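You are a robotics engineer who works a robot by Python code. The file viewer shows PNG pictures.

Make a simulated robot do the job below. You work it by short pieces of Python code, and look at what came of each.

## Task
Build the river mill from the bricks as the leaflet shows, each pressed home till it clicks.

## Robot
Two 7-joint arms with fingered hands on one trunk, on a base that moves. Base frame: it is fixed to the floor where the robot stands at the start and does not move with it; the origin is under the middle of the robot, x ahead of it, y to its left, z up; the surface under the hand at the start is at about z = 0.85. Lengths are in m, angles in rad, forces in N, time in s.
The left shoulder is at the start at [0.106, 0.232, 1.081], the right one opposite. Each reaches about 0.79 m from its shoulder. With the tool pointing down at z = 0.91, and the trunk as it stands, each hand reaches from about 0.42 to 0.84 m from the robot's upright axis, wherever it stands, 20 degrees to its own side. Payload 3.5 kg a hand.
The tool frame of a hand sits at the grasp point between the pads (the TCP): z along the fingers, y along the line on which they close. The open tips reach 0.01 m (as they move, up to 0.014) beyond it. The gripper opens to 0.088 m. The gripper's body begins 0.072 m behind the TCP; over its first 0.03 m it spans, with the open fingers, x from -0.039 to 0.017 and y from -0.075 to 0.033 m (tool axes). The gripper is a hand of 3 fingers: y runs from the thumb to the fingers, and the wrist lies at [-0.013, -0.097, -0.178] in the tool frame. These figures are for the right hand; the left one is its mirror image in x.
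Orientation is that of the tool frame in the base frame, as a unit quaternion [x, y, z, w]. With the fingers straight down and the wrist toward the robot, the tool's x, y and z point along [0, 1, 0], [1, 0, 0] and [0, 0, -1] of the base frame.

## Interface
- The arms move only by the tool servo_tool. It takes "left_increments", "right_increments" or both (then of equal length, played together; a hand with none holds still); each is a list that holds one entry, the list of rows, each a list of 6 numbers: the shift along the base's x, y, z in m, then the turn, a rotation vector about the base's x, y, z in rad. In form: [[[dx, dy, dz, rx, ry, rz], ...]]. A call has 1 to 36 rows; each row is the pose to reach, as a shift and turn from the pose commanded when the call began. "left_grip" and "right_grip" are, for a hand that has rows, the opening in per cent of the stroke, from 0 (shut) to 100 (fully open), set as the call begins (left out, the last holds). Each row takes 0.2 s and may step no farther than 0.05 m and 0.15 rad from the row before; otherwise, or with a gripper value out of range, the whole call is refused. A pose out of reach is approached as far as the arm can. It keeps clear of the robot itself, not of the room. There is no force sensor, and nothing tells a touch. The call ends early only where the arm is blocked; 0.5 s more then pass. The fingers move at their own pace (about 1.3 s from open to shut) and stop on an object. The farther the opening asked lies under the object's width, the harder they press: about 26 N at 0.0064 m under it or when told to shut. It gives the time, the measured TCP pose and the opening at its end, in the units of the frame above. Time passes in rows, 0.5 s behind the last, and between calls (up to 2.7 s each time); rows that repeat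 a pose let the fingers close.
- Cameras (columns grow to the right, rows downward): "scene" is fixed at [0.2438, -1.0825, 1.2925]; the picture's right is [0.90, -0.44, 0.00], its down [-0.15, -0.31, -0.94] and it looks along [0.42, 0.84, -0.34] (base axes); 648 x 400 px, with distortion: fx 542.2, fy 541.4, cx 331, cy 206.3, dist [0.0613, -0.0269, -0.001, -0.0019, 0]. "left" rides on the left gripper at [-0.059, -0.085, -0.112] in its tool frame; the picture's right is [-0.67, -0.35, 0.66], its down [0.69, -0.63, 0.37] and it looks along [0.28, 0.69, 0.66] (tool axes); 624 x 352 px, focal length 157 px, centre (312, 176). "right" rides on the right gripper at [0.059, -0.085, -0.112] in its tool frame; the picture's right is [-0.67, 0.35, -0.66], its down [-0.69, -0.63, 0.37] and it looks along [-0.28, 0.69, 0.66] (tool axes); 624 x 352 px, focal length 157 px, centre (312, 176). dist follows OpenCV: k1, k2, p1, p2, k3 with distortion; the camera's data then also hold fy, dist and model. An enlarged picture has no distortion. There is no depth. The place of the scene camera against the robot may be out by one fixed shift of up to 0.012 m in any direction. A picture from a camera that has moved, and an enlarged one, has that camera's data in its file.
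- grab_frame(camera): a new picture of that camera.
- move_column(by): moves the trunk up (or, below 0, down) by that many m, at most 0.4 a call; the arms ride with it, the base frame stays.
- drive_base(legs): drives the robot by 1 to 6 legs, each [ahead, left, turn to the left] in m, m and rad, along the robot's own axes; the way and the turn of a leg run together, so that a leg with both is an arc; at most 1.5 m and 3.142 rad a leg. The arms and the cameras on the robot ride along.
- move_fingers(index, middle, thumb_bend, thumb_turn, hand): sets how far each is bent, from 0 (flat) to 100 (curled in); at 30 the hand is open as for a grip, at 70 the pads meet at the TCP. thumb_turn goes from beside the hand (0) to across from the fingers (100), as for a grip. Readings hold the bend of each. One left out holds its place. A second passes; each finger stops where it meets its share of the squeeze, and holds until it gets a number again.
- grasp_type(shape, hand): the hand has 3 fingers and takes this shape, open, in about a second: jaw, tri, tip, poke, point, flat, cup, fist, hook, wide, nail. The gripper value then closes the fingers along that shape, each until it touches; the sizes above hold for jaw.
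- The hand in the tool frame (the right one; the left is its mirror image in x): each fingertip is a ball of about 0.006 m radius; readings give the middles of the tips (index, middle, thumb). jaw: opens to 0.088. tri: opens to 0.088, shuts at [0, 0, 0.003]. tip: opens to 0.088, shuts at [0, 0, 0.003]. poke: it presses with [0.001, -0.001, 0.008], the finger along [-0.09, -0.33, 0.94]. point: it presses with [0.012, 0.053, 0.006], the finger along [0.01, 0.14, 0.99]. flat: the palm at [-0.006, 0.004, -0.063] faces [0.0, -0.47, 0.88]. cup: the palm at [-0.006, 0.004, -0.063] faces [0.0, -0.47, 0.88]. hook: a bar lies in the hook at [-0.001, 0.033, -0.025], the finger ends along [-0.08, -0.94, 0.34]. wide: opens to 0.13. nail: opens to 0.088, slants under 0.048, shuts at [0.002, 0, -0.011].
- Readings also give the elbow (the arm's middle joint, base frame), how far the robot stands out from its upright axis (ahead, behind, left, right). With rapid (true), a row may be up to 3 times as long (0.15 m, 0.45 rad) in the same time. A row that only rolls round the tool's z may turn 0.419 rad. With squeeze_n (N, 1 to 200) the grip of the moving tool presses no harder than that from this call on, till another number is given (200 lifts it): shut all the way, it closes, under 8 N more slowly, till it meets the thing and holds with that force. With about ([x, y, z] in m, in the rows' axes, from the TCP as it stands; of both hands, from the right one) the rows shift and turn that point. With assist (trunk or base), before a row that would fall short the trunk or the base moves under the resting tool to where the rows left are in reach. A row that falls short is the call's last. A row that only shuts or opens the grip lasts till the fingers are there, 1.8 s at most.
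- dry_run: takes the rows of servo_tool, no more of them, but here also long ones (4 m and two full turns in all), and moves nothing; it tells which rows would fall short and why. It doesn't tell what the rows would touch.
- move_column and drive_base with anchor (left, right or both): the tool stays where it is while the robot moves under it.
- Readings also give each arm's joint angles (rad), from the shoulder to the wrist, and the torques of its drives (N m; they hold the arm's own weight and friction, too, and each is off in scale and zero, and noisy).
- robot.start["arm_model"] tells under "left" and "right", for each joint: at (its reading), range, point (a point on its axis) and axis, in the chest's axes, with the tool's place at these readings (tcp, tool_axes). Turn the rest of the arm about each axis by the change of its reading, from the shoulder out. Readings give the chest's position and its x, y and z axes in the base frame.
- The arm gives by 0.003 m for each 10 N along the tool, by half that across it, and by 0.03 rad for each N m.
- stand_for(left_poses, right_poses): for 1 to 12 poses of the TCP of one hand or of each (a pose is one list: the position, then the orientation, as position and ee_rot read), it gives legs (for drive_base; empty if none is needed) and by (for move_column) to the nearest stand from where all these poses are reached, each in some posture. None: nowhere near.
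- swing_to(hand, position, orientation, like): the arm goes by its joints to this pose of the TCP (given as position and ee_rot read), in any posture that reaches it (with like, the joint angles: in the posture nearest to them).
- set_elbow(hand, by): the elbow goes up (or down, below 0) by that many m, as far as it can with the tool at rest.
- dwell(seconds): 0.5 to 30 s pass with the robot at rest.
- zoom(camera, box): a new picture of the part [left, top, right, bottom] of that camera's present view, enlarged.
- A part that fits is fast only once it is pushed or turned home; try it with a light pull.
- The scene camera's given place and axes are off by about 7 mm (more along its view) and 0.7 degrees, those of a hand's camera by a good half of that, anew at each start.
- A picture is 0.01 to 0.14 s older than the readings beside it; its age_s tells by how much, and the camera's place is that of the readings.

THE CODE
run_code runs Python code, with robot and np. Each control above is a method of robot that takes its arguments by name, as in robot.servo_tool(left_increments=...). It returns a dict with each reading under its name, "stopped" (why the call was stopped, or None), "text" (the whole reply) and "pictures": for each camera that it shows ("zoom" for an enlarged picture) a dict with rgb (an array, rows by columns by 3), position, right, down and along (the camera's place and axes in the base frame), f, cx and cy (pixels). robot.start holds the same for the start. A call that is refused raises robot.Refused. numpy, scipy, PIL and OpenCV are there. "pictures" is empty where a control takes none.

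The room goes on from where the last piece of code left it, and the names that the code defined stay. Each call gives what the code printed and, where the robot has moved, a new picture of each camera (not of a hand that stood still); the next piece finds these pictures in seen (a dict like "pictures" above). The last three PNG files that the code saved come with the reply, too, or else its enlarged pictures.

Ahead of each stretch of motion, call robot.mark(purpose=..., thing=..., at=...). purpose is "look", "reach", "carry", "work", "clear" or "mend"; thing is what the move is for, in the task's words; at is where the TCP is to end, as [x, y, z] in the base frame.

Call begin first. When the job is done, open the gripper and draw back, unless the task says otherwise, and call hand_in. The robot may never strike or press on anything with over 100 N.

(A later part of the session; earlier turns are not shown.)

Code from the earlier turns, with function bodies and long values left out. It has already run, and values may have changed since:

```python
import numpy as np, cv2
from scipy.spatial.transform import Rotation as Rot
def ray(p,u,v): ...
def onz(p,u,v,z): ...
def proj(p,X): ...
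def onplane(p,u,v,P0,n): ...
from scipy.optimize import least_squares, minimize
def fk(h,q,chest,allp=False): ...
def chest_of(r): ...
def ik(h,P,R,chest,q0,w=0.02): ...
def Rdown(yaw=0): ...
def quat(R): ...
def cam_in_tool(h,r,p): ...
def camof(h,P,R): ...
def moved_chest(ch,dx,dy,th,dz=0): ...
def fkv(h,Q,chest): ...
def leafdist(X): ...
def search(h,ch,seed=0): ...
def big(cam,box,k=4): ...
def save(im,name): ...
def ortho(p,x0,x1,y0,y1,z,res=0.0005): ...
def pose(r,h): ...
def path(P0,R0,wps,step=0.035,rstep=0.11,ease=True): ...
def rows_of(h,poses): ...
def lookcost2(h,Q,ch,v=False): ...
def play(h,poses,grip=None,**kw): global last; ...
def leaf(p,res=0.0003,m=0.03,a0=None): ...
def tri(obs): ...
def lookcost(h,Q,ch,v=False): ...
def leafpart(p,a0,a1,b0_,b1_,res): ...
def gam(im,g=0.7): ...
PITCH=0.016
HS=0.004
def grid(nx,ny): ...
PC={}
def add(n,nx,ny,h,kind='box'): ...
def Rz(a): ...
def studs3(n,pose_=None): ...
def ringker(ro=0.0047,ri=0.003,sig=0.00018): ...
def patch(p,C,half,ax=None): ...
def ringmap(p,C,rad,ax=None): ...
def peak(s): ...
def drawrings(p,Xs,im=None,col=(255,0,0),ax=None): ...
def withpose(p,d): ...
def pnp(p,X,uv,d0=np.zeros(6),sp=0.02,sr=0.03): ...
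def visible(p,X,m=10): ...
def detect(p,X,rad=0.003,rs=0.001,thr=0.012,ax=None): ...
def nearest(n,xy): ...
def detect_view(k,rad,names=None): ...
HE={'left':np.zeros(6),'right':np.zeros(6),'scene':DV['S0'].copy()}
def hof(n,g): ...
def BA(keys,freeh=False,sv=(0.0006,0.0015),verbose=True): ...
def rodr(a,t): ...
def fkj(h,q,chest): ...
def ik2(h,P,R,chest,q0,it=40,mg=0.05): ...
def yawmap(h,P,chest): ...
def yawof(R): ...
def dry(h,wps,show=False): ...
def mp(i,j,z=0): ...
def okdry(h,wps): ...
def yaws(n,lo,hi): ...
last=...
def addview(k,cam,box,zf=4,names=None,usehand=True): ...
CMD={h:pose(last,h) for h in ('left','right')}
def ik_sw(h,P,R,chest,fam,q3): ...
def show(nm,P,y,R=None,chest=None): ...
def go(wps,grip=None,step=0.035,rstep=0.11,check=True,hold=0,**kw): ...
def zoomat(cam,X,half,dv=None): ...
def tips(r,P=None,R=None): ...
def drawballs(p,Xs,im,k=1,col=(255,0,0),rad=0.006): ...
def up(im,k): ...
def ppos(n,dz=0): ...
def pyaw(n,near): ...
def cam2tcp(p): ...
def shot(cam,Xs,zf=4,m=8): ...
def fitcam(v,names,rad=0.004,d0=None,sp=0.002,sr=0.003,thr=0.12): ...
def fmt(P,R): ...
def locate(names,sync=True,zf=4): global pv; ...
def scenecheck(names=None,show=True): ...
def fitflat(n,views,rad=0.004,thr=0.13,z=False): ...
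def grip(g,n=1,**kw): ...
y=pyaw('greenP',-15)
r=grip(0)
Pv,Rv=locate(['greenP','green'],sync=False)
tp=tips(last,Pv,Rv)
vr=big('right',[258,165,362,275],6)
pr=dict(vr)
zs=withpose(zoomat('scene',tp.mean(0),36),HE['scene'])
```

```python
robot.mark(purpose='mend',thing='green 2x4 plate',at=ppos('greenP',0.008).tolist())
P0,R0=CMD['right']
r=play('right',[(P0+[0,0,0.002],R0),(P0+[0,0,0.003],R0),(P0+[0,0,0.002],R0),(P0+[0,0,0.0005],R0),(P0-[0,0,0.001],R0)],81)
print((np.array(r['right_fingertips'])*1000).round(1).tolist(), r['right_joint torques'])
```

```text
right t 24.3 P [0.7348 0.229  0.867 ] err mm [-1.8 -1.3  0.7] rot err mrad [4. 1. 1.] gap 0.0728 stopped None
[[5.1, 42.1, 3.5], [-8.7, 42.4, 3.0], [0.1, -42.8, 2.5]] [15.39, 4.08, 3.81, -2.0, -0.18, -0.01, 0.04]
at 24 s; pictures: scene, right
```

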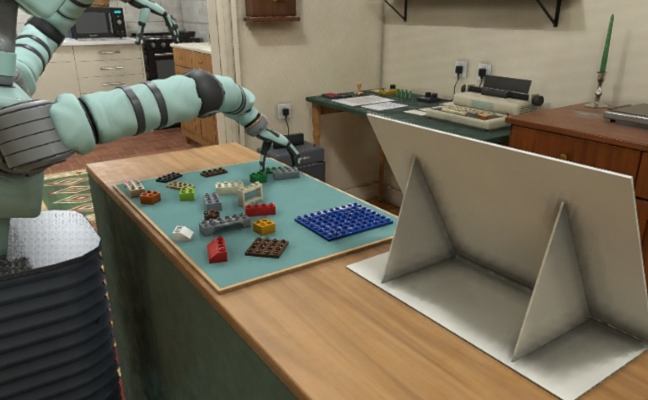

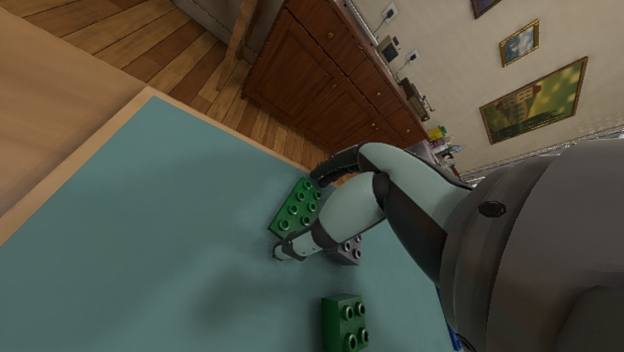

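```python
def handview(box=(258,165,362,275),zf=6):
    v=big('right',list(box),zf); v.update({k:pv[k] for k in ('position','right','down','along')}); return v
Pv,Rv=locate(['green'],sync=False)
pr=handview(); zs=withpose(zoomat('scene',ppos('greenP',0.012),36),HE['scene'])
fitflat('greenP',[pr,zs],rad=0.003)
tp=tips(last,Pv,Rv); print(((tp-ppos('greenP'))@Rv*1000).round(1))
save(up(drawballs(pr,tp,drawrings(pr,studs3('greenP'))),2),'a.png')
save(up(drawballs(zs,tp,drawrings(zs,studs3('greenP'))),2),'b.png')
```

```text
right fit {'green': 4} drop 0 rms 0.05 d [-0.2 -0.4  0.3 -0.3  0.   0.6]
vision P [736.1 230.  867.9] yaw -14.88 tilt mrad [ 4.6 -0.1]
cmd    P [736.6 230.3 866.3] yaw -14.93 tilt mrad [-0. -0.]
read   P [734.8 229.  867. ] yaw -14.86 tilt mrad [4.4 0.9]
greenP studs [7, 5] drop 0 rms 0.26 pose [733.9 231.5 858.1] 163.97
[[  4.3  44.6  -6.3]
 [ -9.5  44.9  -6.8]
 [ -0.7 -40.3  -7.3]]
at 24 s; pictures: a.png, b.png
```

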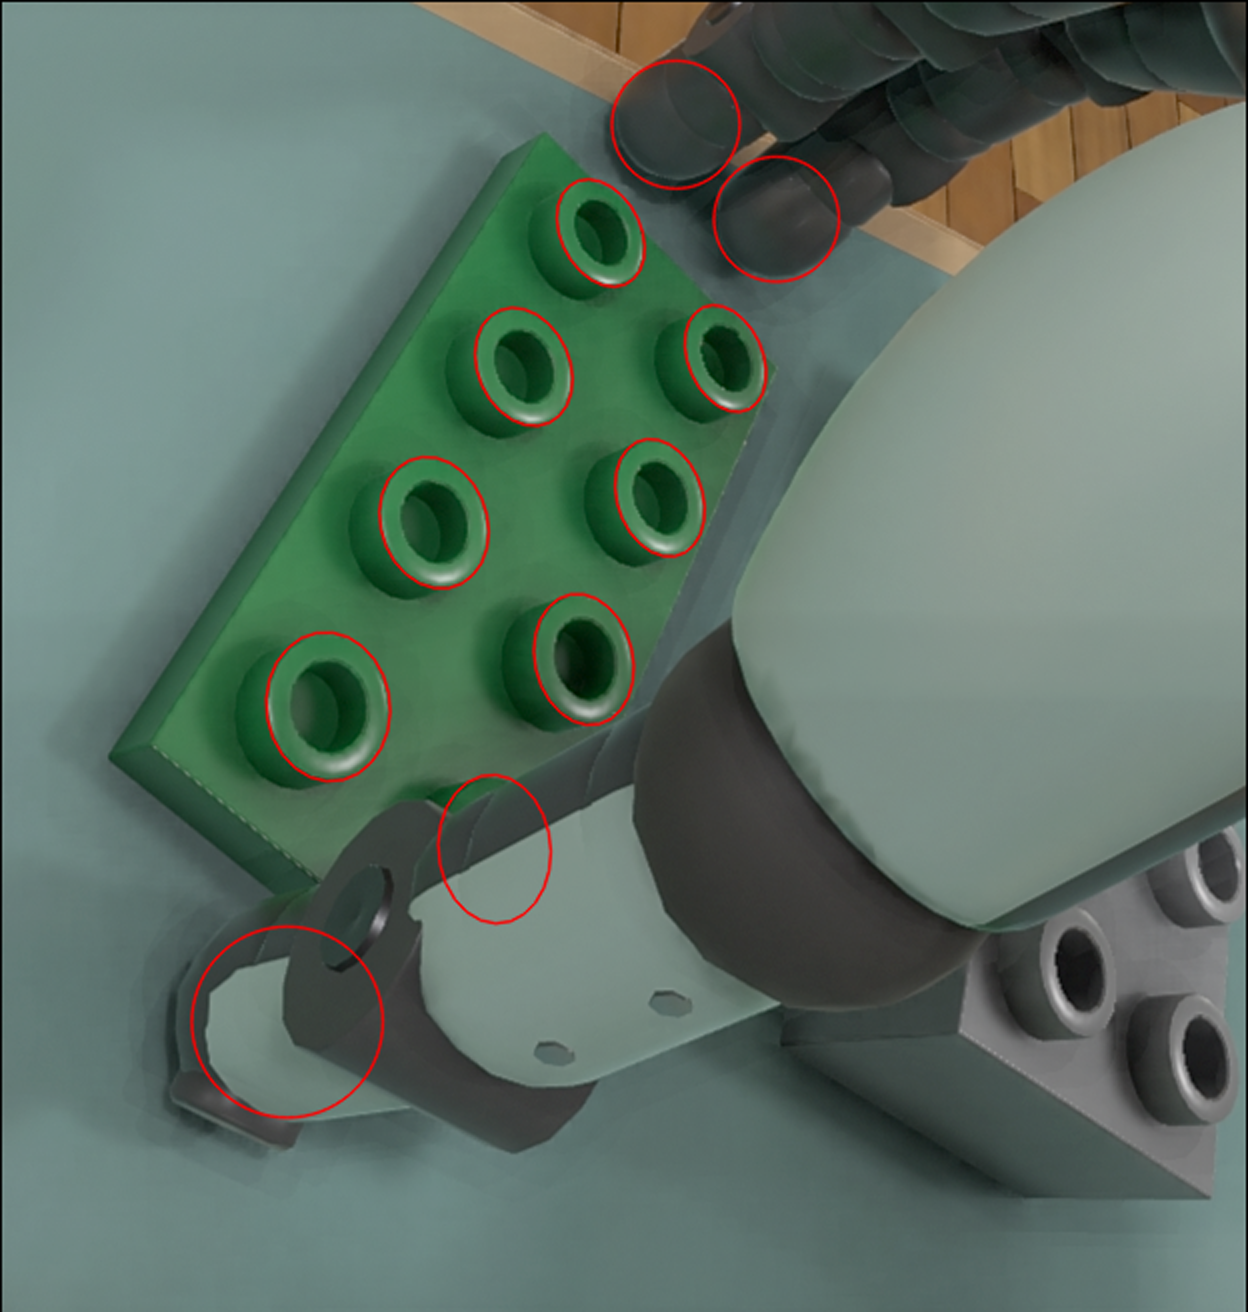

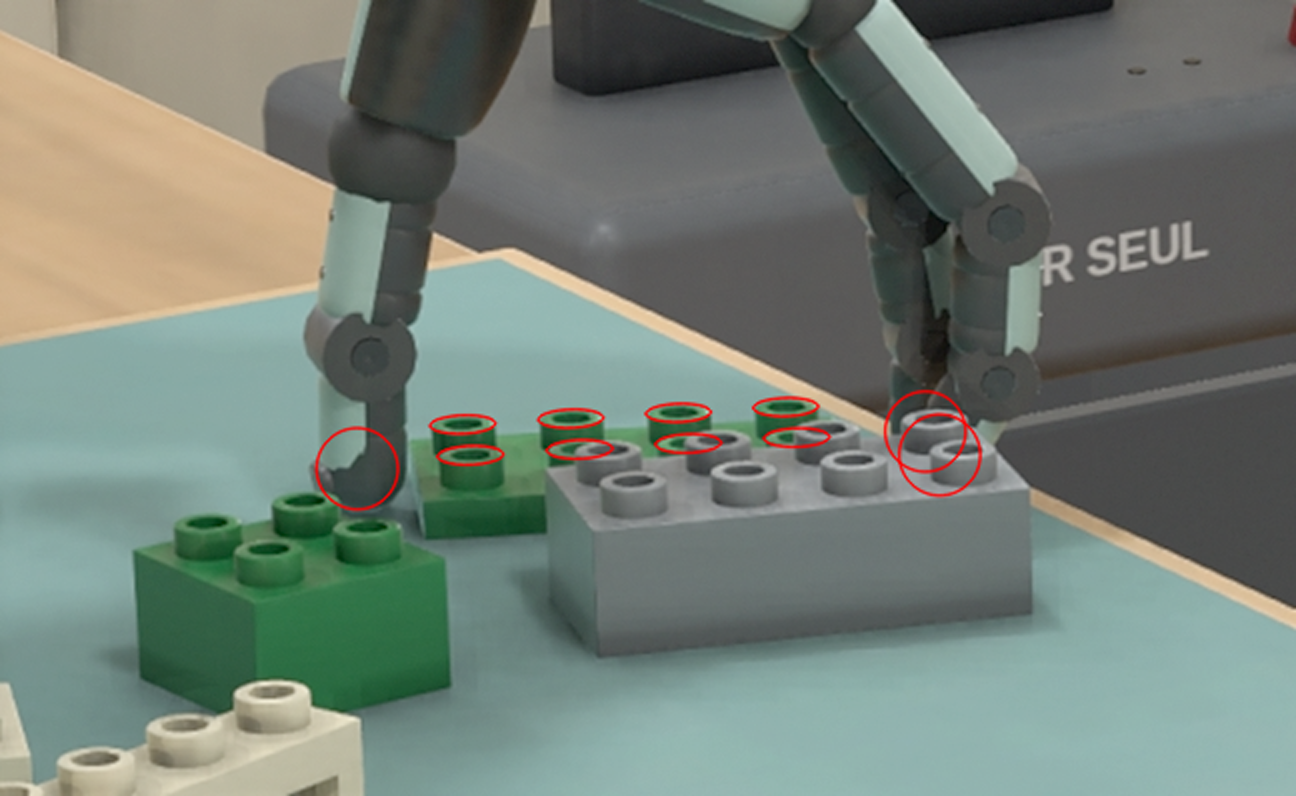

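```python
P0,R0=CMD['right']; P1=P0-R0[:,1]*0.002-[0,0,0.0006]; R1=Rz(np.radians(-1.0))@R0
r=play('right',[(P1,R1)]*5,0,squeeze_n=5)
print((np.array(r['right_fingertips'])*1000).round(1).tolist(),r['right_bend'], r['right_joint torques'])
```

```text
right t 25.8 P [0.7351 0.229  0.8697] err mm [ 0.4 -1.8  4. ] rot err mrad [ 4. -5. -0.] gap 0.0463 stopped None
[[5.2, 25.8, 2.8], [-9.3, 30.1, 2.8], [1.0, -31.1, 3.1]] [52.0, 48.0, 48.0, 99.0] [12.29, 2.32, 3.3, -0.48, 0.97, 0.15, -0.05]
at 26 s; pictures: scene, right
```

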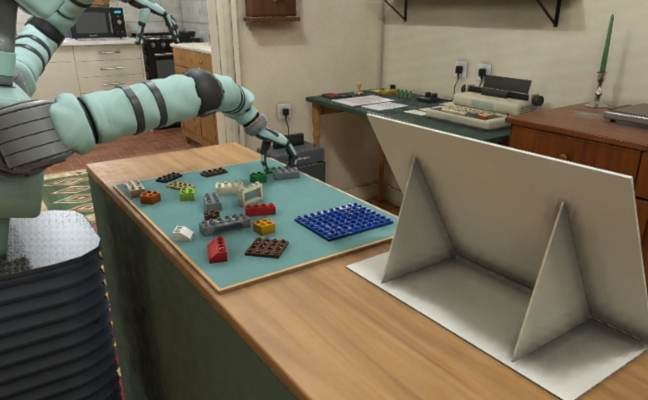

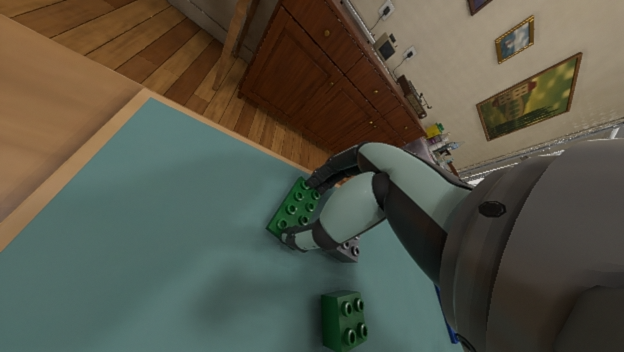

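```python
Pv,Rv=locate(['green'],sync=False)
pr=handview(); zs=withpose(zoomat('scene',ppos('greenP',0.012),36),HE['scene'])
fitflat('greenP',[pr,zs],rad=0.003,z=True)
tp=tips(last,Pv,Rv); print(((tp-ppos('greenP'))@Rv*1000).round(1))
save(drawballs(pr,tp,drawrings(pr,studs3('greenP'))),'a.png')
save(up(gam(zs['rgb']),2),'b.png')
```

```text
right fit {'green': 4} drop 0 rms 0.12 d [-0.4  0.   0.8 -0.8  0.7  0.1]
vision P [734.9 229.3 869.7] yaw -16.00 tilt mrad [ 6.2 -4.4]
cmd    P [734.7 230.8 865.7] yaw -15.93 tilt mrad [-0. -0.]
read   P [735.1 229.  869.7] yaw -15.94 tilt mrad [ 3.6 -4.8]
greenP studs [7, 2] drop 0 rms 0.13 pose [733.  231.7 858.2] 163.36
[[  3.5  28.3  -8.7]
 [-11.   32.6  -8.7]
 [ -0.7 -28.6  -8.4]]
at 26 s; pictures: a.png, b.png
```

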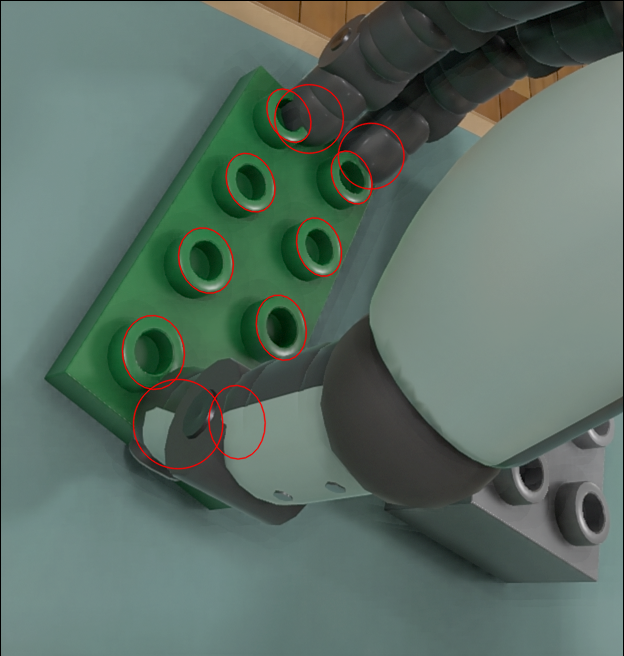

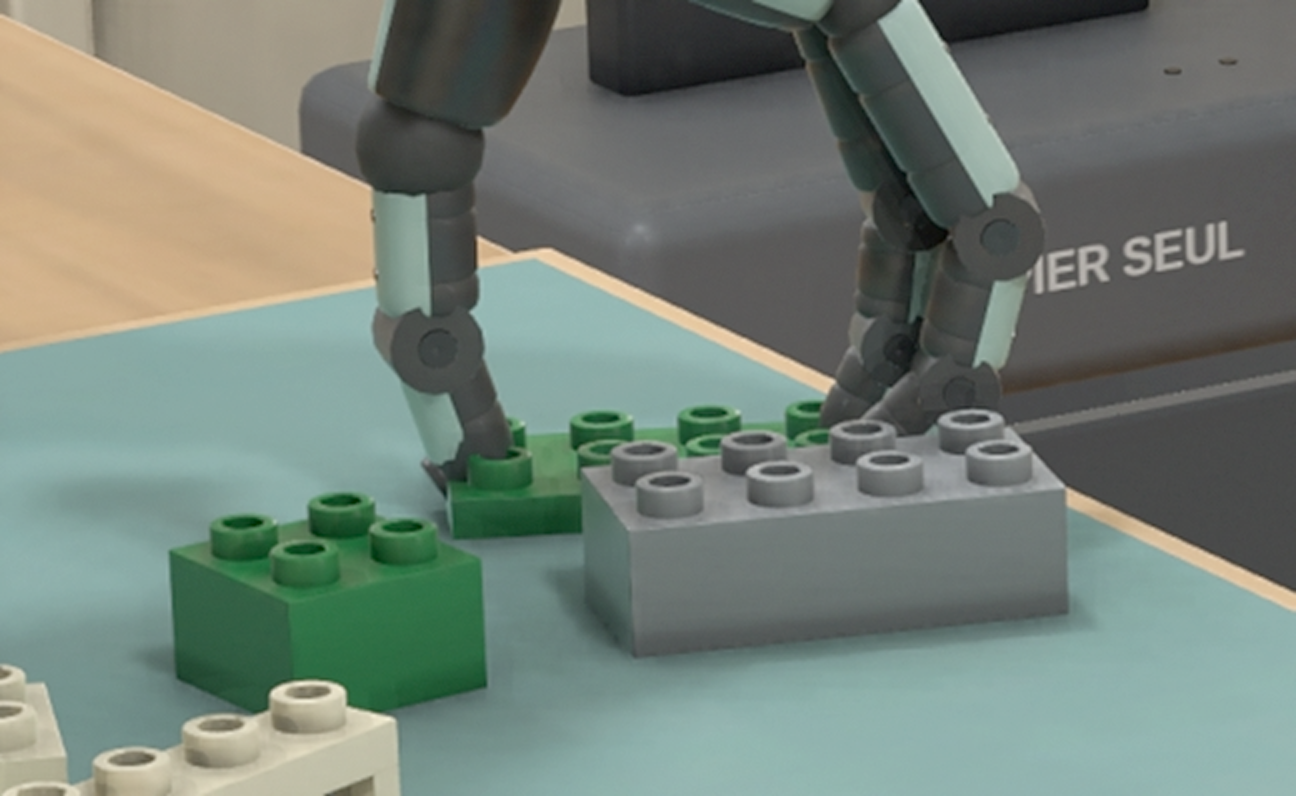

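```python
tp=tips(last,Pv,Rv)
z1=withpose(zoomat('scene',tp[2],12),HE['scene']); z2=withpose(zoomat('scene',tp[0],12),HE['scene'])
def wire(p,n,im,k=1,col=(255,255,0),pose_=None):
    pc=PC[n]; x,y,z,a=pc['pose'] if pose_ is None else pose_; hx,hy=pc['nx']*PITCH/2,pc['ny']*PITCH/2
    C=np.array([[sx*hx,sy*hy,h] for h in (0,pc['h']) for sx,sy in ((-1,-1),(1,-1),(1,1),(-1,1))])@Rz(a).T+[x,y,z]
    uv=((proj(p,C)+0.5)*k-0.5)*16
    for i,j in [(0,1),(1,2),(2,3),(3,0),(4,5),(5,6),(6,7),(7,4),(0,4),(1,5),(2,6),(3,7)]: cv2.line(im,tuple(uv[i].astype(int)),tuple(uv[j].astype(int)),col,1,cv2.LINE_AA,4)
    return im
save(np.hstack([wire(z,'greenP',drawballs(z,tp,gam(z['rgb'],0.55))) for z in (z1,z2)]),'a.png')
save(wire(pr,'greenP',up(gam(pr['rgb'],0.5),2),2),'b.png')
zl=zoomat('left',tp.mean(0),52); save(gam(zl['rgb']),'c.png')
```

```text
at 26 s; pictures: a.png, b.png, c.png
```

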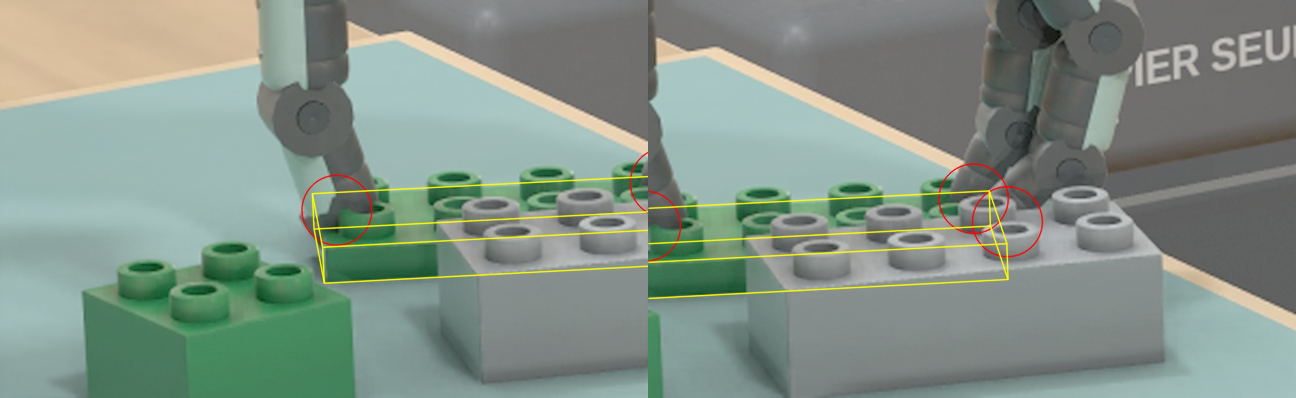

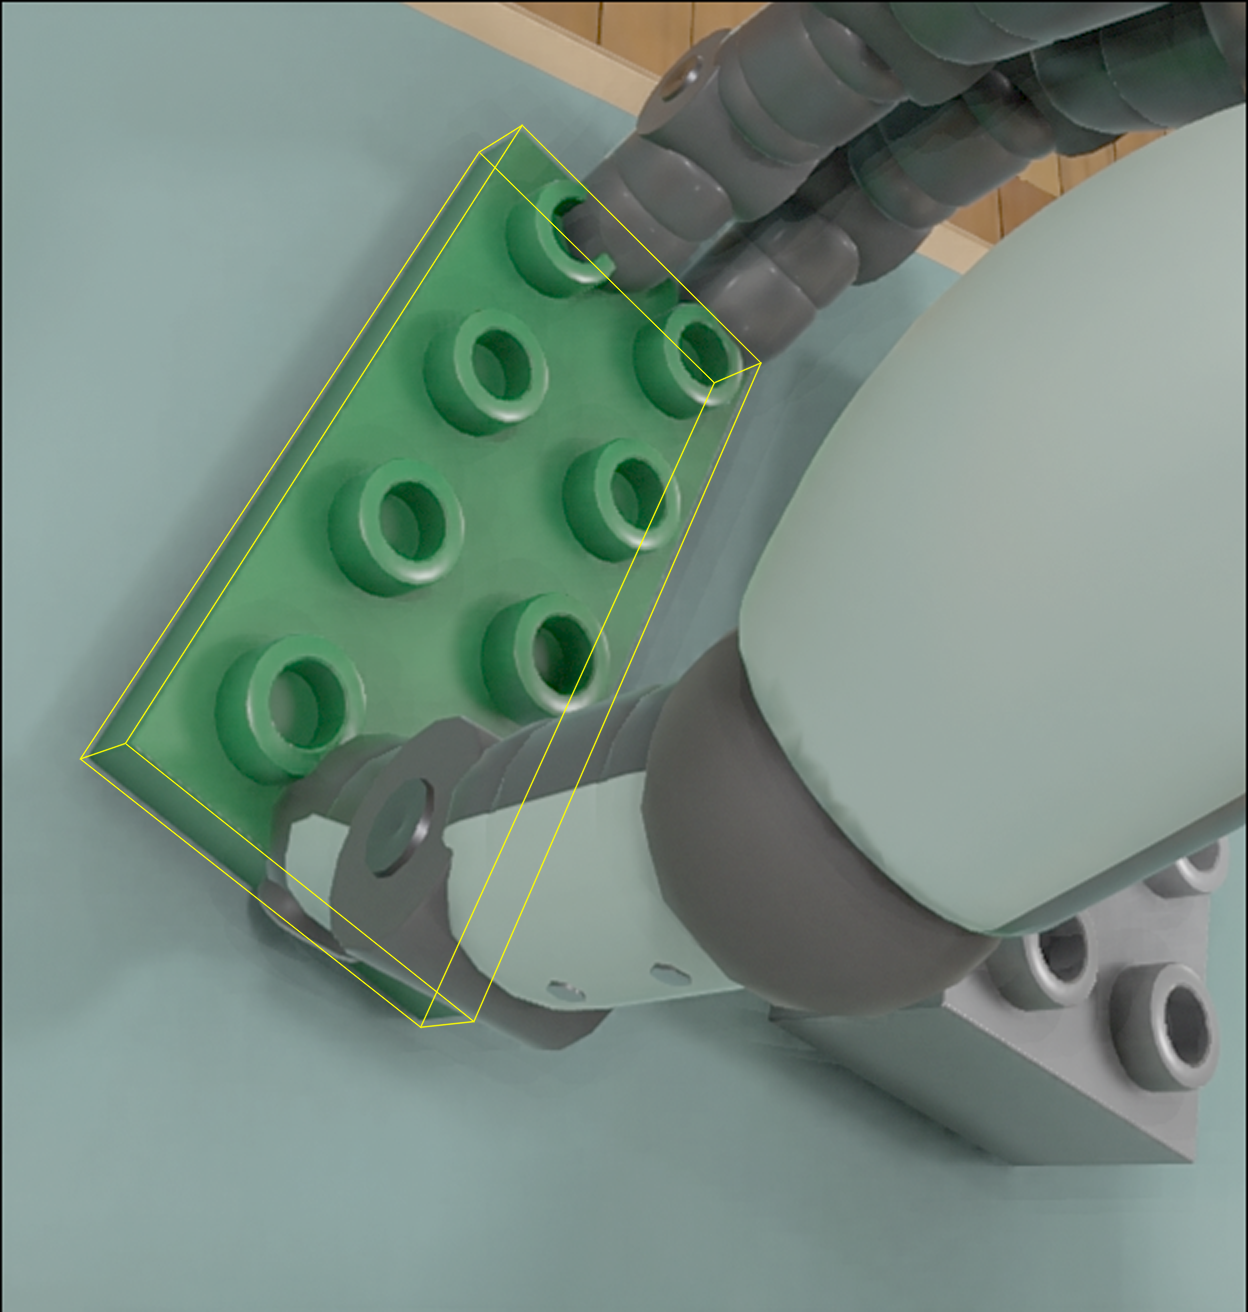

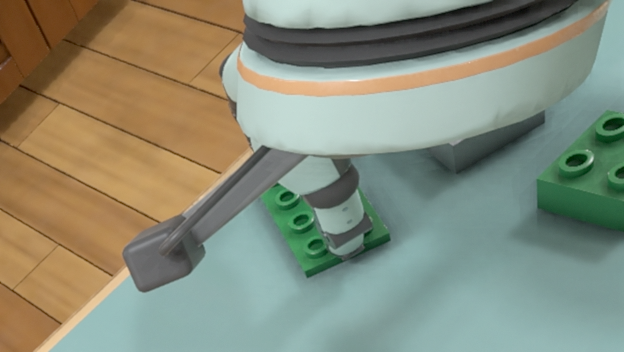

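```python
robot.mark(purpose='carry',thing='green 2x4 plate',at=mp(2,1,0.012).tolist())
P0,R0=CMD['right']
r=play('right',[(P0+[0,0,d],R0) for d in (0.004,0.009,0.016,0.023)])
print((np.array(r['right_fingertips'])*1000).round(1).tolist(),r['right_bend'], r['right_joint torques'])
```

```text
right t 27.4 P [0.735  0.2309 0.8896] err mm [0.3 0.1 0.9] rot err mrad [ 3. -0.  2.] gap 0.0386 stopped None
[[4.3, 21.7, 2.7], [-9.4, 24.1, 2.9], [1.1, -27.3, 2.6]] [55.0, 52.0, 51.0, 100.0] [15.87, 4.58, 4.25, -2.51, -0.35, -0.11, 0.03]
at 27 s; pictures: scene, right
```

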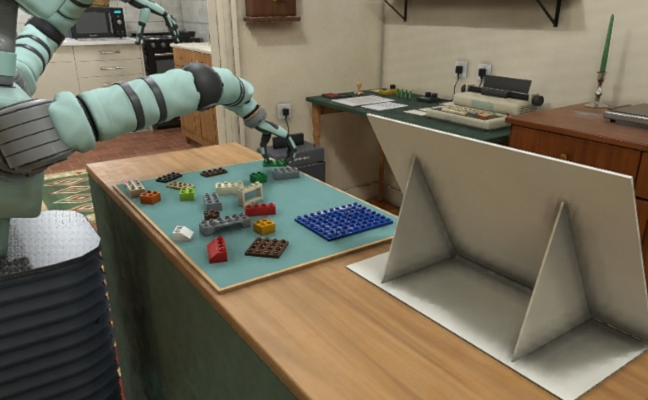

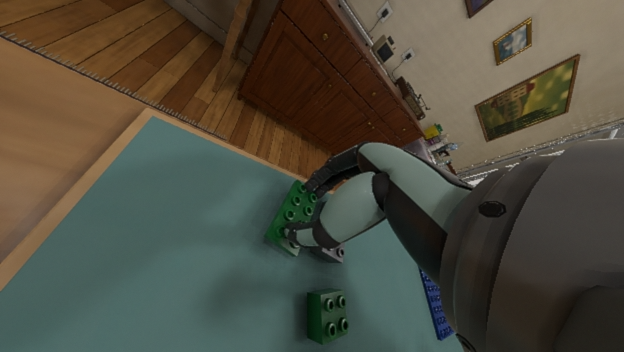

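```python
Pv,Rv=locate(['green'],sync=False)
pr=handview(); zs=withpose(zoomat('scene',ppos('greenP',0.02),36),HE['scene'])
save(gam(pr['rgb']),'a.png'); save(up(gam(zs['rgb']),2),'b.png')
```

```text
right fit {'green': 4} drop 0 rms 0.06 d [-0.3 -0.4  1.2 -0.   0.5  0.4]
vision P [734.9 230.1 889. ] yaw -15.85 tilt mrad [ 5.6 -1.7]
cmd    P [734.7 230.8 888.7] yaw -15.93 tilt mrad [-0. -0.]
read   P [735.  230.9 889.6] yaw -15.85 tilt mrad [ 2.8 -0.4]
at 27 s; pictures: a.png, b.png
```

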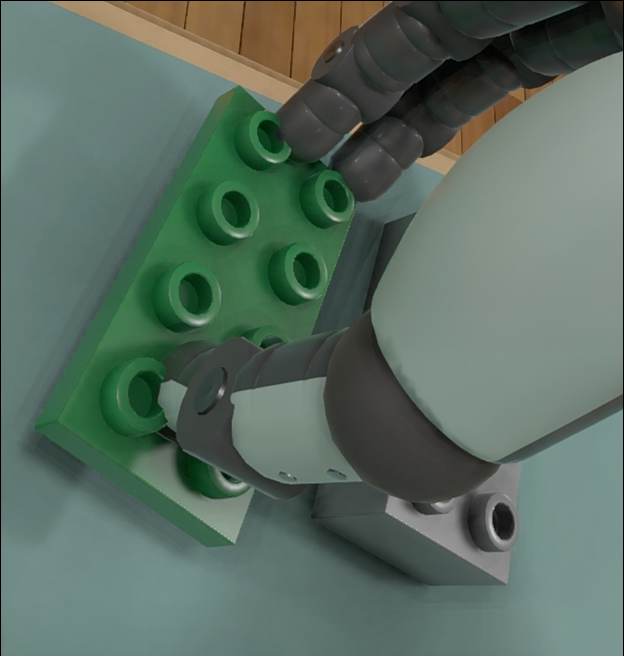

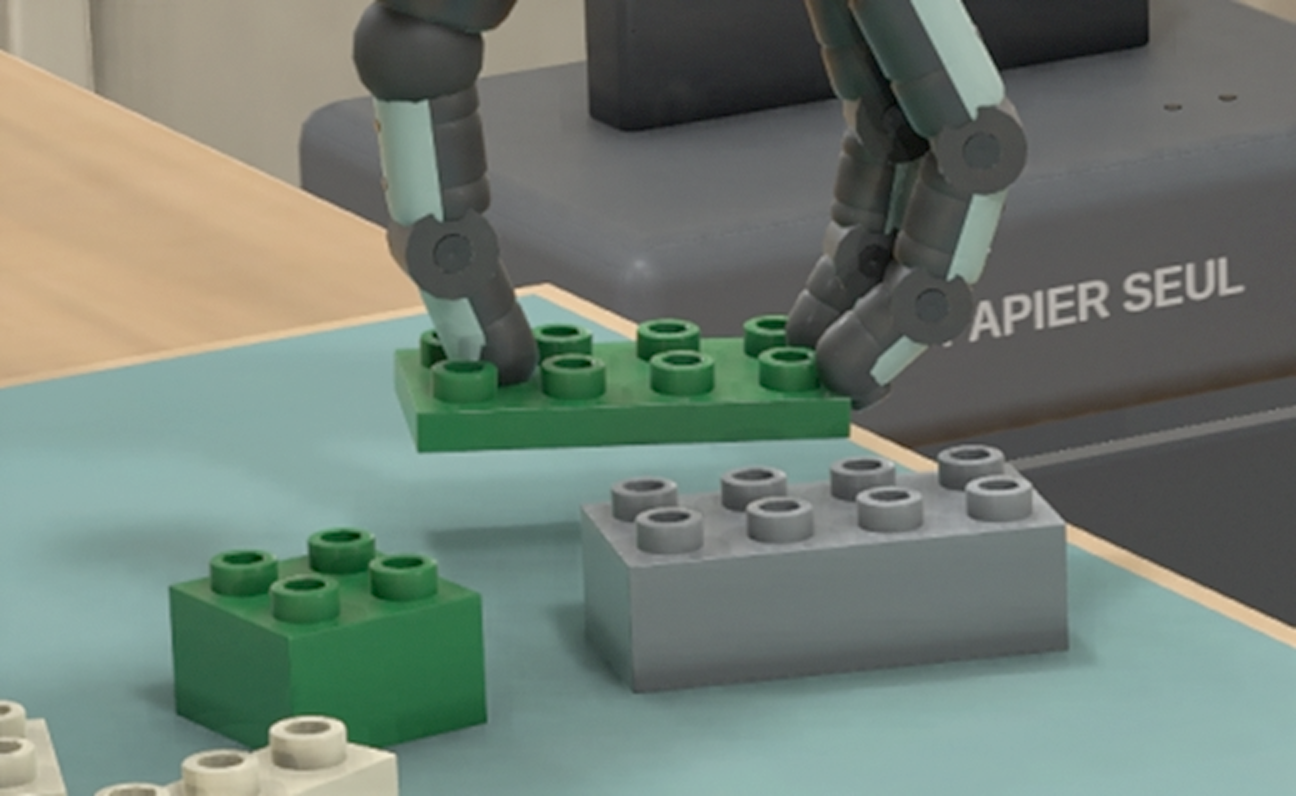

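```python
def studsT(n,P,R): 
    pc=PC[n]; return np.c_[pc['studs'],np.full(len(pc['studs']),pc['h']+HS)]@R.T+P
def fit6(n,views,P,R,rad=0.004,thr=0.13,sr=0.1,quiet=False):
    """full pose of a piece (origin: middle of its underside)"""
    for rd in (rad,0.0012,0.0006):
        X=studsT(n,P,R); ob=[(p,i,uv) for p in views for i,uv,s in detect(p,X,rd,rs=0.0015 if rd==rad else 0.0008,ax=R) if s>thr]
        if len(ob)<2: print(n,'NOT FOUND',len(ob)); return P,R,0
        keep=np.ones(len(ob),bool)
        def er(x):
            Y=studsT(n,P+x[:3],Rot.from_rotvec(x[3:]).as_matrix()@R); return np.array([proj(p,Y[i])[0]-uv for p,i,uv in ob])
        for it in range(2):
            s_=least_squares(lambda x:np.r_[er(x)[keep].ravel()/0.25,x/[0.01,0.01,0.01,sr,sr,0.1]],np.zeros(6),loss='soft_l1',f_scale=2,x_scale=0.001); x=s_.x
            e_=np.linalg.norm(er(x),axis=1); keep=e_<max(1.0,2.5*np.median(e_))
        P=P+x[:3]; R=Rot.from_rotvec(x[3:]).as_matrix()@R
    sd=np.sqrt(np.diag(np.linalg.inv(s_.jac.T@s_.jac)))
    if not quiet: print(n,'studs',[sum(1 for o,k in zip(ob,keep) if k and o[0] is p) for p in views],'drop',int((~keep).sum()),'rms',np.sqrt(np.mean(e_[keep]**2)).round(2),'P',(P*1000).round(1),'yaw',np.degrees(np.arctan2(R[1,0],R[0,0])).round(2),'up',(R[:2,2]*1000).round(0),'sd',(sd*1000).round(1))
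    return P,R,int(keep.sum())
X=studs3('greenP'); i0=np.argmin(np.linalg.norm(proj(pr,X)-[152,352],axis=1))
# near-left stud seen in both pictures
Xa,_=tri([(pr,(186,296)),(zs,(563/2,335/2))]); i1=np.argmin(np.linalg.norm(proj(pr,X+[0,0,0.018])-[186,296],axis=1)); print(Xa,_,X[i1])
Ph,Rh,_=fit6('greenP',[pr,zs],ppos('greenP')+Xa-X[i1],Rz(PC['greenP']['pose'][3]))
tp=tips(last,Pv,Rv); print('tips in plate frame',((tp-Ph)@Rh*1000).round(1))
save(up(drawballs(pr,tp,drawrings(pr,studsT('greenP',Ph,Rh),ax=Rh)),2),'a.png'); save(up(drawballs(zs,tp,drawrings(zs,studsT('greenP',Ph,Rh),ax=Rh)),2),'b.png')
```

```text
[0.72258284 0.24322441 0.88672333] [np.float64(0.0007), np.float64(0.0007)] [0.7276477  0.24161963 0.86858072]
greenP studs [6, 7] drop 0 rms 0.35 P [728.  233.4 877. ] yaw 166.54 up [ 26. -28.] sd [0.  0.  0.  2.5 1.4 0.9]
tips in plate frame [[-29.1  -2.   10.3]
 [-30.9  11.7  10.4]
 [ 20.   -0.9   8.8]]
at 27 s; pictures: a.png, b.png
```

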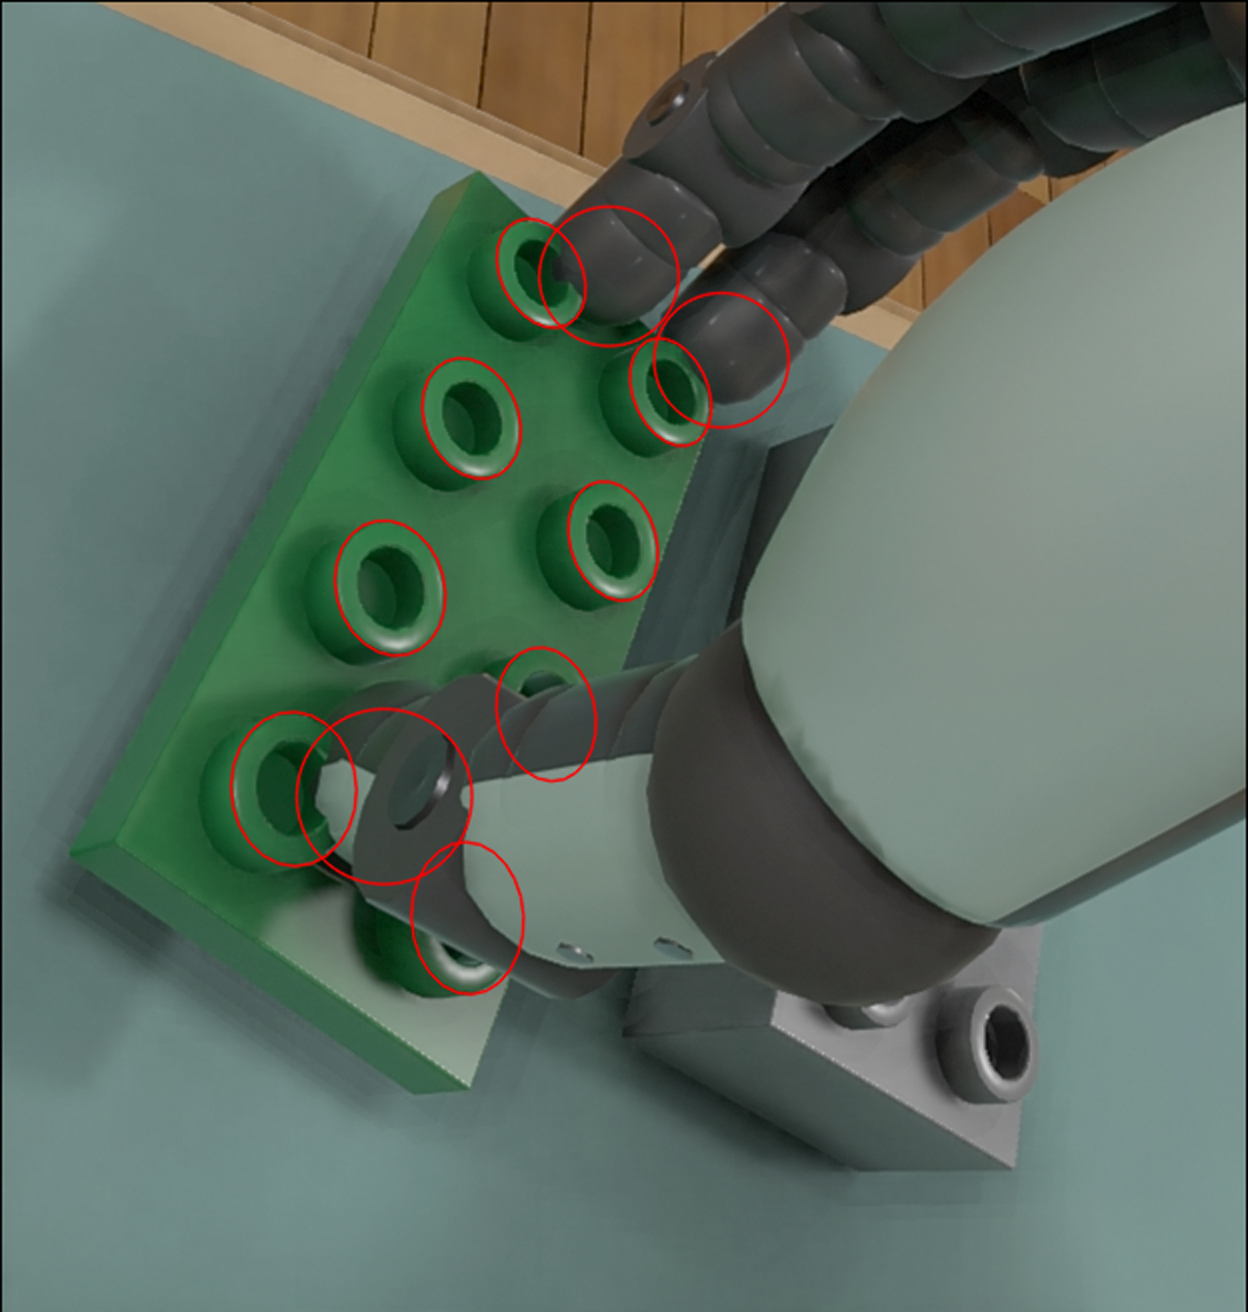

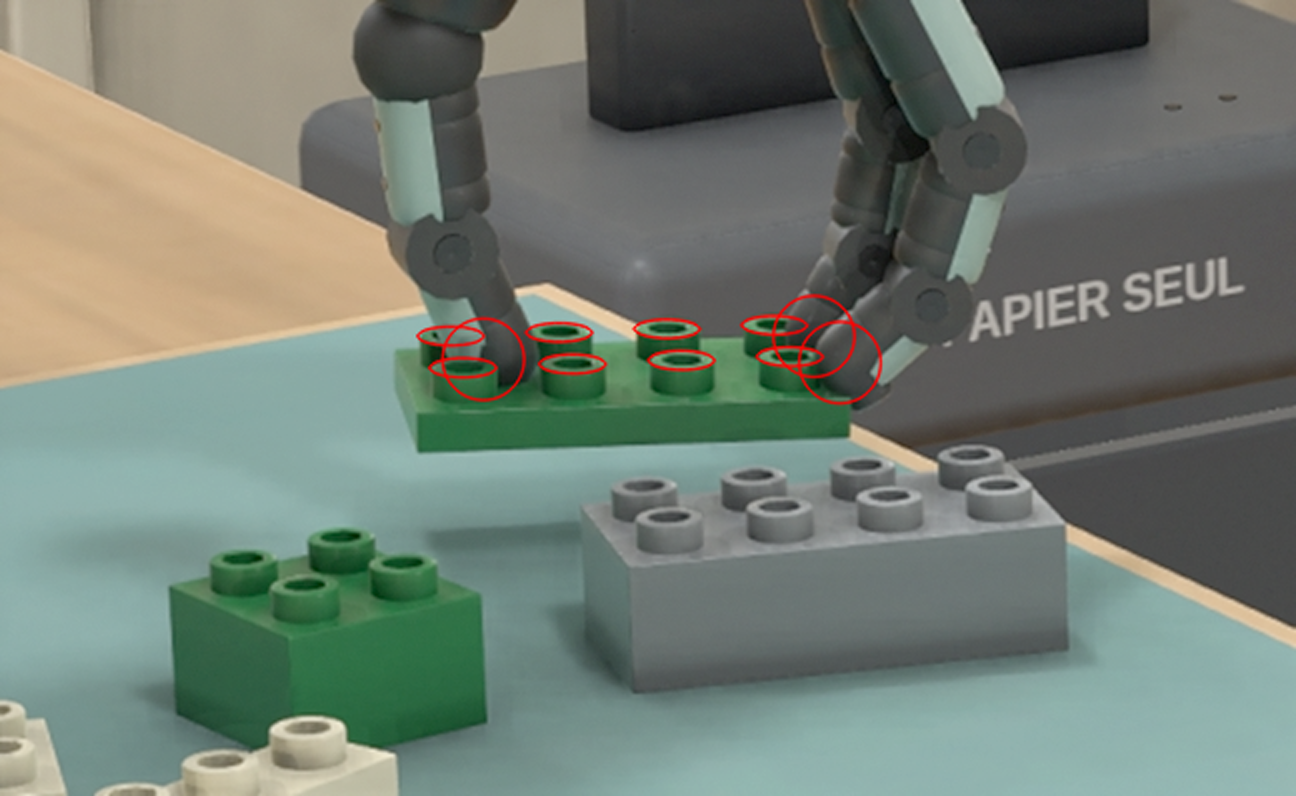

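```python
def corners(n,ins=0.0002):
    pc=PC[n]; x,y,z,a=pc['pose']; hx,hy=pc['nx']*PITCH/2-ins,pc['ny']*PITCH/2-ins
    return np.array([[sx*hx,sy*hy,0] for sx,sy in ((-1,-1),(1,-1),(1,1),(-1,1))])@Rz(a).T+[x,y,z]
for n,uv in [('green',(171,586)),('green',(177,708)),('green',(481,597)),('green',(486,719)),('greyA',(629,567)),('greyA',(635,691)),('greyA',(1064,524)),('greyA',(1068,648))]:
    u=(np.array(uv)+0.5)/2-0.5; best=None
    for C in corners(n):
        zz=np.linspace(-0.004,0.024,281); d=np.linalg.norm(proj(zs,C+np.outer(zz,[0,0,1]))-u,axis=1)
        if best is None or d.min()<best[0]: best=(d.min(),zz[d.argmin()])
    print(n,round(best[0],1),'z above assumed mat',round(best[1]*1000,1))
```

```text
green 2.5 z above assumed mat 18.9
green 1.9 z above assumed mat 1.0
green 0.3 z above assumed mat 18.5
green 0.6 z above assumed mat 0.7
greyA 0.9 z above assumed mat 18.9
greyA 1.3 z above assumed mat 0.6
greyA 0.8 z above assumed mat 18.9
greyA 0.4 z above assumed mat 0.4
at 27 s; pictures: none, as the robot has not moved
```

```python
HELD={}
def sethold(Pt,Rt,Pp,Rp): HELD['p']=Rt.T@(Pp-Pt); HELD['R']=Rt.T@Rp
def hand_for(Pp,Rp):
    Rt=Rp@HELD['R'].T; return Pp-Rt@HELD['p'],Rt
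def piece_at(Pt,Rt): return Pt+Rt@HELD['p'],Rt@HELD['R']
sethold(Pv,Rv,Ph,Rh); print(HELD['p']*1000)
CMD['right']=(Pv,Rv)
TG=dict(greenP=(2,1,0,180),brownP=(7,1,0,180),greyA=(2,5,0,180),greyB=(2,3,0,180))
def target(n,dz=0):
    i,j,z,a=TG[n]; return mp(i,j,z+dz),Rz(PC['base']['pose'][3]+np.radians(a))
H1=hand_for(*target('greenP',0.016)); H2=hand_for(*target('greenP',0.035)); print(fmt(*H1))
Pn,Rn=CMD['right']
dry('right',[(Pn+[0,0,0.022],Rn),(H2[0],H2[1]),(H1[0],H1[1]),hand_for(*target('greenP',-0.01))],True)
r=go([(Pn+[0,0,0.022],Rn),(Pn+[-0.005,-0.10,0.028],Rn),(H2[0]+[0,0.03,0],H2[1]),H1],step=0.025,rstep=0.06)
print((np.array(r['right_fingertips'])*1000).round(1).tolist(),r['right_joint angles'],r['right_joint torques'])
```

```text
[ 1.1957298  -7.56745455 12.08666154]
P [ 694.6 -217.4  892.9] yaw 5.67 tilt mrad [-10.5 -33.9]
[1, 2, 3, 4] every row is in reach
right fingertips at the last pose, as now bent (base frame): [[0.716, -0.211, 0.865], [0.72, -0.224, 0.865], [0.667, -0.219, 0.864]]
right t 32.5 P [ 0.6964 -0.2172  0.8931] err mm [1.8 0.2 0.2] rot err mrad [-8.  2. -3.] gap 0.0376 stopped None
[[4.3, 21.7, 2.7], [-9.4, 24.1, 2.9], [1.6, -25.8, 2.4]] [1.768, 1.709, -1.738, 1.752, -1.969, 0.787, -2.707] [9.28, 2.24, 5.42, -1.33, -0.19, -0.14, 0.05]
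at 32 s; pictures: scene, right
```

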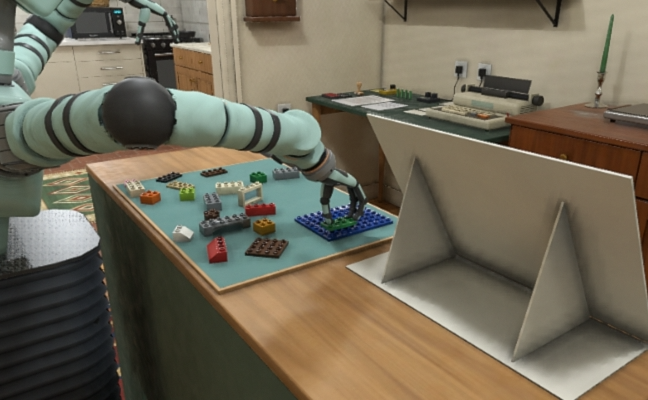

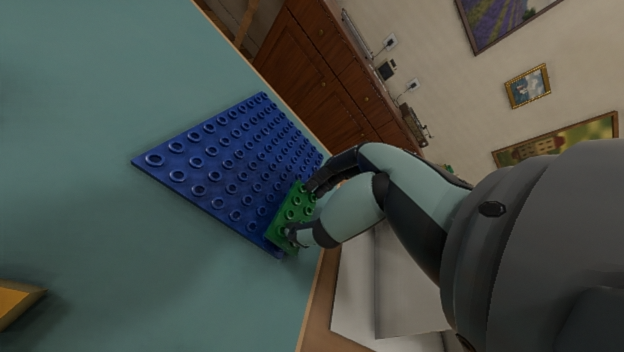

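```python
PLACED=[]; OCC={}
def setocc(held=None):
    OCC.clear()
    for n,pc in PC.items():
        if n=='base' or (held and n==held[0]): continue
        OCC[n]=(pc['pose'][:3],Rz(pc['pose'][3]))
    if held: OCC[held[0]]=held[1:]
_vis=visible if 'visible0' not in globals() else visible0
visible0=_vis
def visible(p,X,m=10):
    ok=visible0(p,X,m)
    for n,(P,R) in OCC.items():
        pc=PC[n]; lo=np.array([-pc['nx']*PITCH/2,-pc['ny']*PITCH/2,0]); hi=np.array([-lo[0],-lo[1],pc['h']+0.002])
        if pc['kind']=='slope': lo[1]*=0.4
        a=(X-P)@R; d=(p['position']-P)@R-a; d[np.abs(d)<1e-9]=1e-9
        t1=(lo-a)/d; t2=(hi-a)/d; tn=np.minimum(t1,t2).max(1); tf=np.maximum(t1,t2).min(1)
        ok&=~((tn<tf)&(tf>0)&(tn<1))
    return ok
def sceneshot(X=None):
    X=mp(5,4,0.004) if X is None else X
    return withpose(zoomat('scene',X,54),HE['scene'])
def movebase(old):
    """placed pieces follow the base plate"""
    new=PC['base']['pose']; da=new[3]-old[3]
    for n in PLACED:
        q=PC[n]['pose']; PC[n]['pose']=np.r_[new[:3]+Rz(da)@(q[:3]-old[:3]),q[3]+da]
BASE0=PC['base']['pose'].copy()
def refbase(zs):
    old=PC['base']['pose'].copy(); 
    fitflat('base',[zs],rad=0.003)
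    d=PC['base']['pose']-old
    if np.linalg.norm(d[:2])<0.0004 and abs(d[3])<0.003: PC['base']['pose']=old
    else: print('BASE MOVED',(d*1000).round(1)); movebase(old)
def err(n,P,R):
    Pt,Rt=target(n); B=Rz(PC['base']['pose'][3]); d=(P-Pt)@B; w=Rot.from_matrix(R@Rt.T).as_rotvec()@B
    print('>>',n,'off target (i,j,up) mm',(d*1000).round(2),'turn mrad',(w*1000).round(0)); return d,w
def measure(n,sync=True,rad=0.004,pics=True,guess=None):
    global pv,zs,Pv,Rv,Ph,Rh
    Ph,Rh=piece_at(*pose(last,'right')) if guess is None else guess; setocc((n,Ph,Rh))
    zs=sceneshot(); refbase(zs)
    zh=zs if visible0(zs,studsT(n,Ph,Rh),15).all() else sceneshot(Ph)
    refs=['base']+PLACED
    X=np.vstack([studs3(k) for k in refs]); X=X[np.linalg.norm((X-Ph)[:,:2],axis=1)<0.09]
    v=shot('right',np.vstack([X,studsT(n,Ph,Rh)]),4); pv,o=fitcam(v,refs)
    Pv,Rv=cam2tcp(pv); print('hand',fmt(Pv,Rv),'| cmd err',((Pv-CMD['right'][0])*1000).round(1),(Rot.from_matrix(Rv@CMD['right'][1].T).as_rotvec()*1000).round(0))
    if guess is None: Ph,Rh=piece_at(Pv,Rv)
    OCC.pop(n); Ph,Rh,k=fit6(n,[pv,zh],Ph,Rh,rad=rad)
    sethold(Pv,Rv,Ph,Rh); print('in hand',(HELD['p']*1000).round(1))
    if sync: CMD['right']=(Pv,Rv)
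    if pics:
        a=drawrings(pv,studsT(n,Ph,Rh),ax=Rh); uv=proj(pv,Ph)[0].astype(int); a=a[max(0,uv[1]-260):uv[1]+260,max(0,uv[0]-300):uv[0]+300]
        b=up(drawrings(zh,studsT(n,Ph,Rh),ax=Rh),2); uv=(proj(zh,Ph+[0,0,0.01])[0]*2).astype(int); x0=int(np.clip(uv[0]-400,0,b.shape[1]-800)); y0=int(np.clip(uv[1]-300,0,b.shape[0]-520)); b=b[y0:y0+520,x0:x0+800]
        im=np.zeros((520,1400,3),np.uint8); im[:a.shape[0],:a.shape[1]]=a; im[:b.shape[0],600:600+b.shape[1]]=b; save(im,'m.png')
    return err(n,Ph,Rh)
d,w=measure('greenP')
```

```text
base studs [46] drop 0 rms 0.19 pose [ 728.2 -162.8  858.1] 8.0
right fit {'base': 44} drop 0 rms 0.14 d [-0.7  0.5  0.6 -0.7 -0.5  0.2]
hand P [ 696.  -217.4  892.4] yaw 5.36 tilt mrad [-16.2 -32.1] | cmd err [ 1.4  0.1 -0.5] [-6.  2. -6.]
greenP studs [6, 5] drop 0 rms 0.21 P [ 689.2 -217.1  879.9] yaw -172.79 up [  9. -13.] sd [0.  0.  0.  3.5 1.9 1.3]
in hand [ 1.2 -7.1 12.3]
>> greenP off target (i,j,up) mm [ 1.83 -0.21 15.33] turn mrad [ 14.   7. -14.]
at 32 s; pictures: m.png
```

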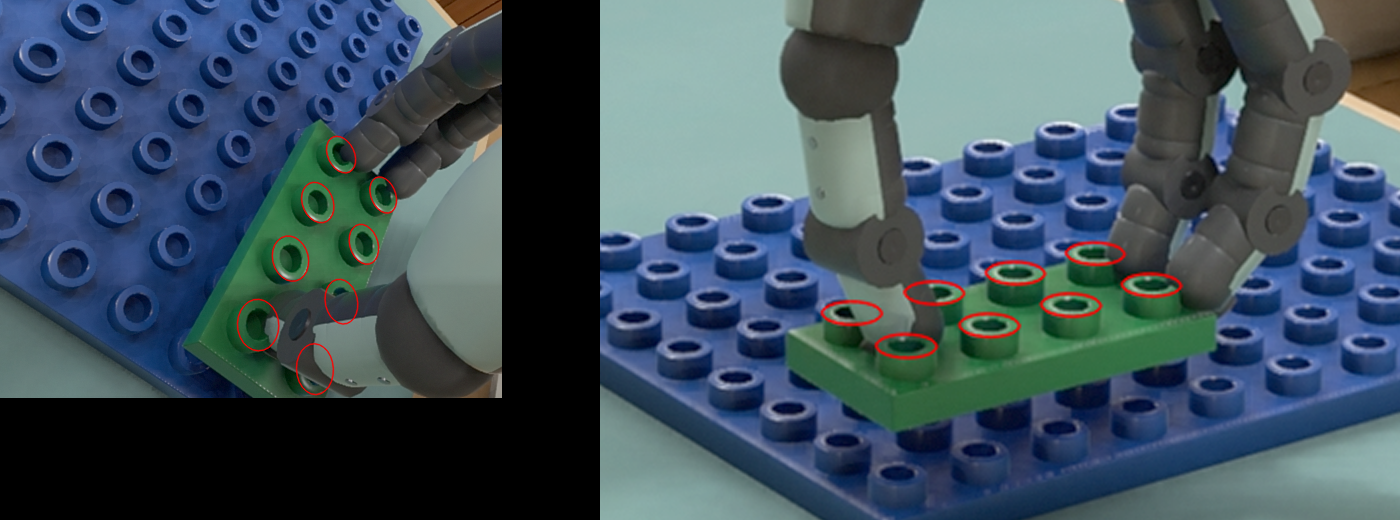

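```python
def lower(n,dz,step=0.005,off=(0,0),**kw):
    P,R=target(n,dz); P=P+Rz(PC['base']['pose'][3])@np.r_[off,0]
    return go([hand_for(P,R)],step=step,rstep=0.03,check=False,**kw)
r=lower('greenP',0.0062); print(r['right_joint torques'])
```

```text
right t 34.1 P [ 0.6924 -0.216   0.8839] err mm [-1.6  1.2  0.6] rot err mrad [3. 1. 3.] gap 0.0376 stopped None
[8.63, 2.67, 5.68, -1.76, 0.0, -0.2, -0.02]
at 34 s; pictures: scene, right
```

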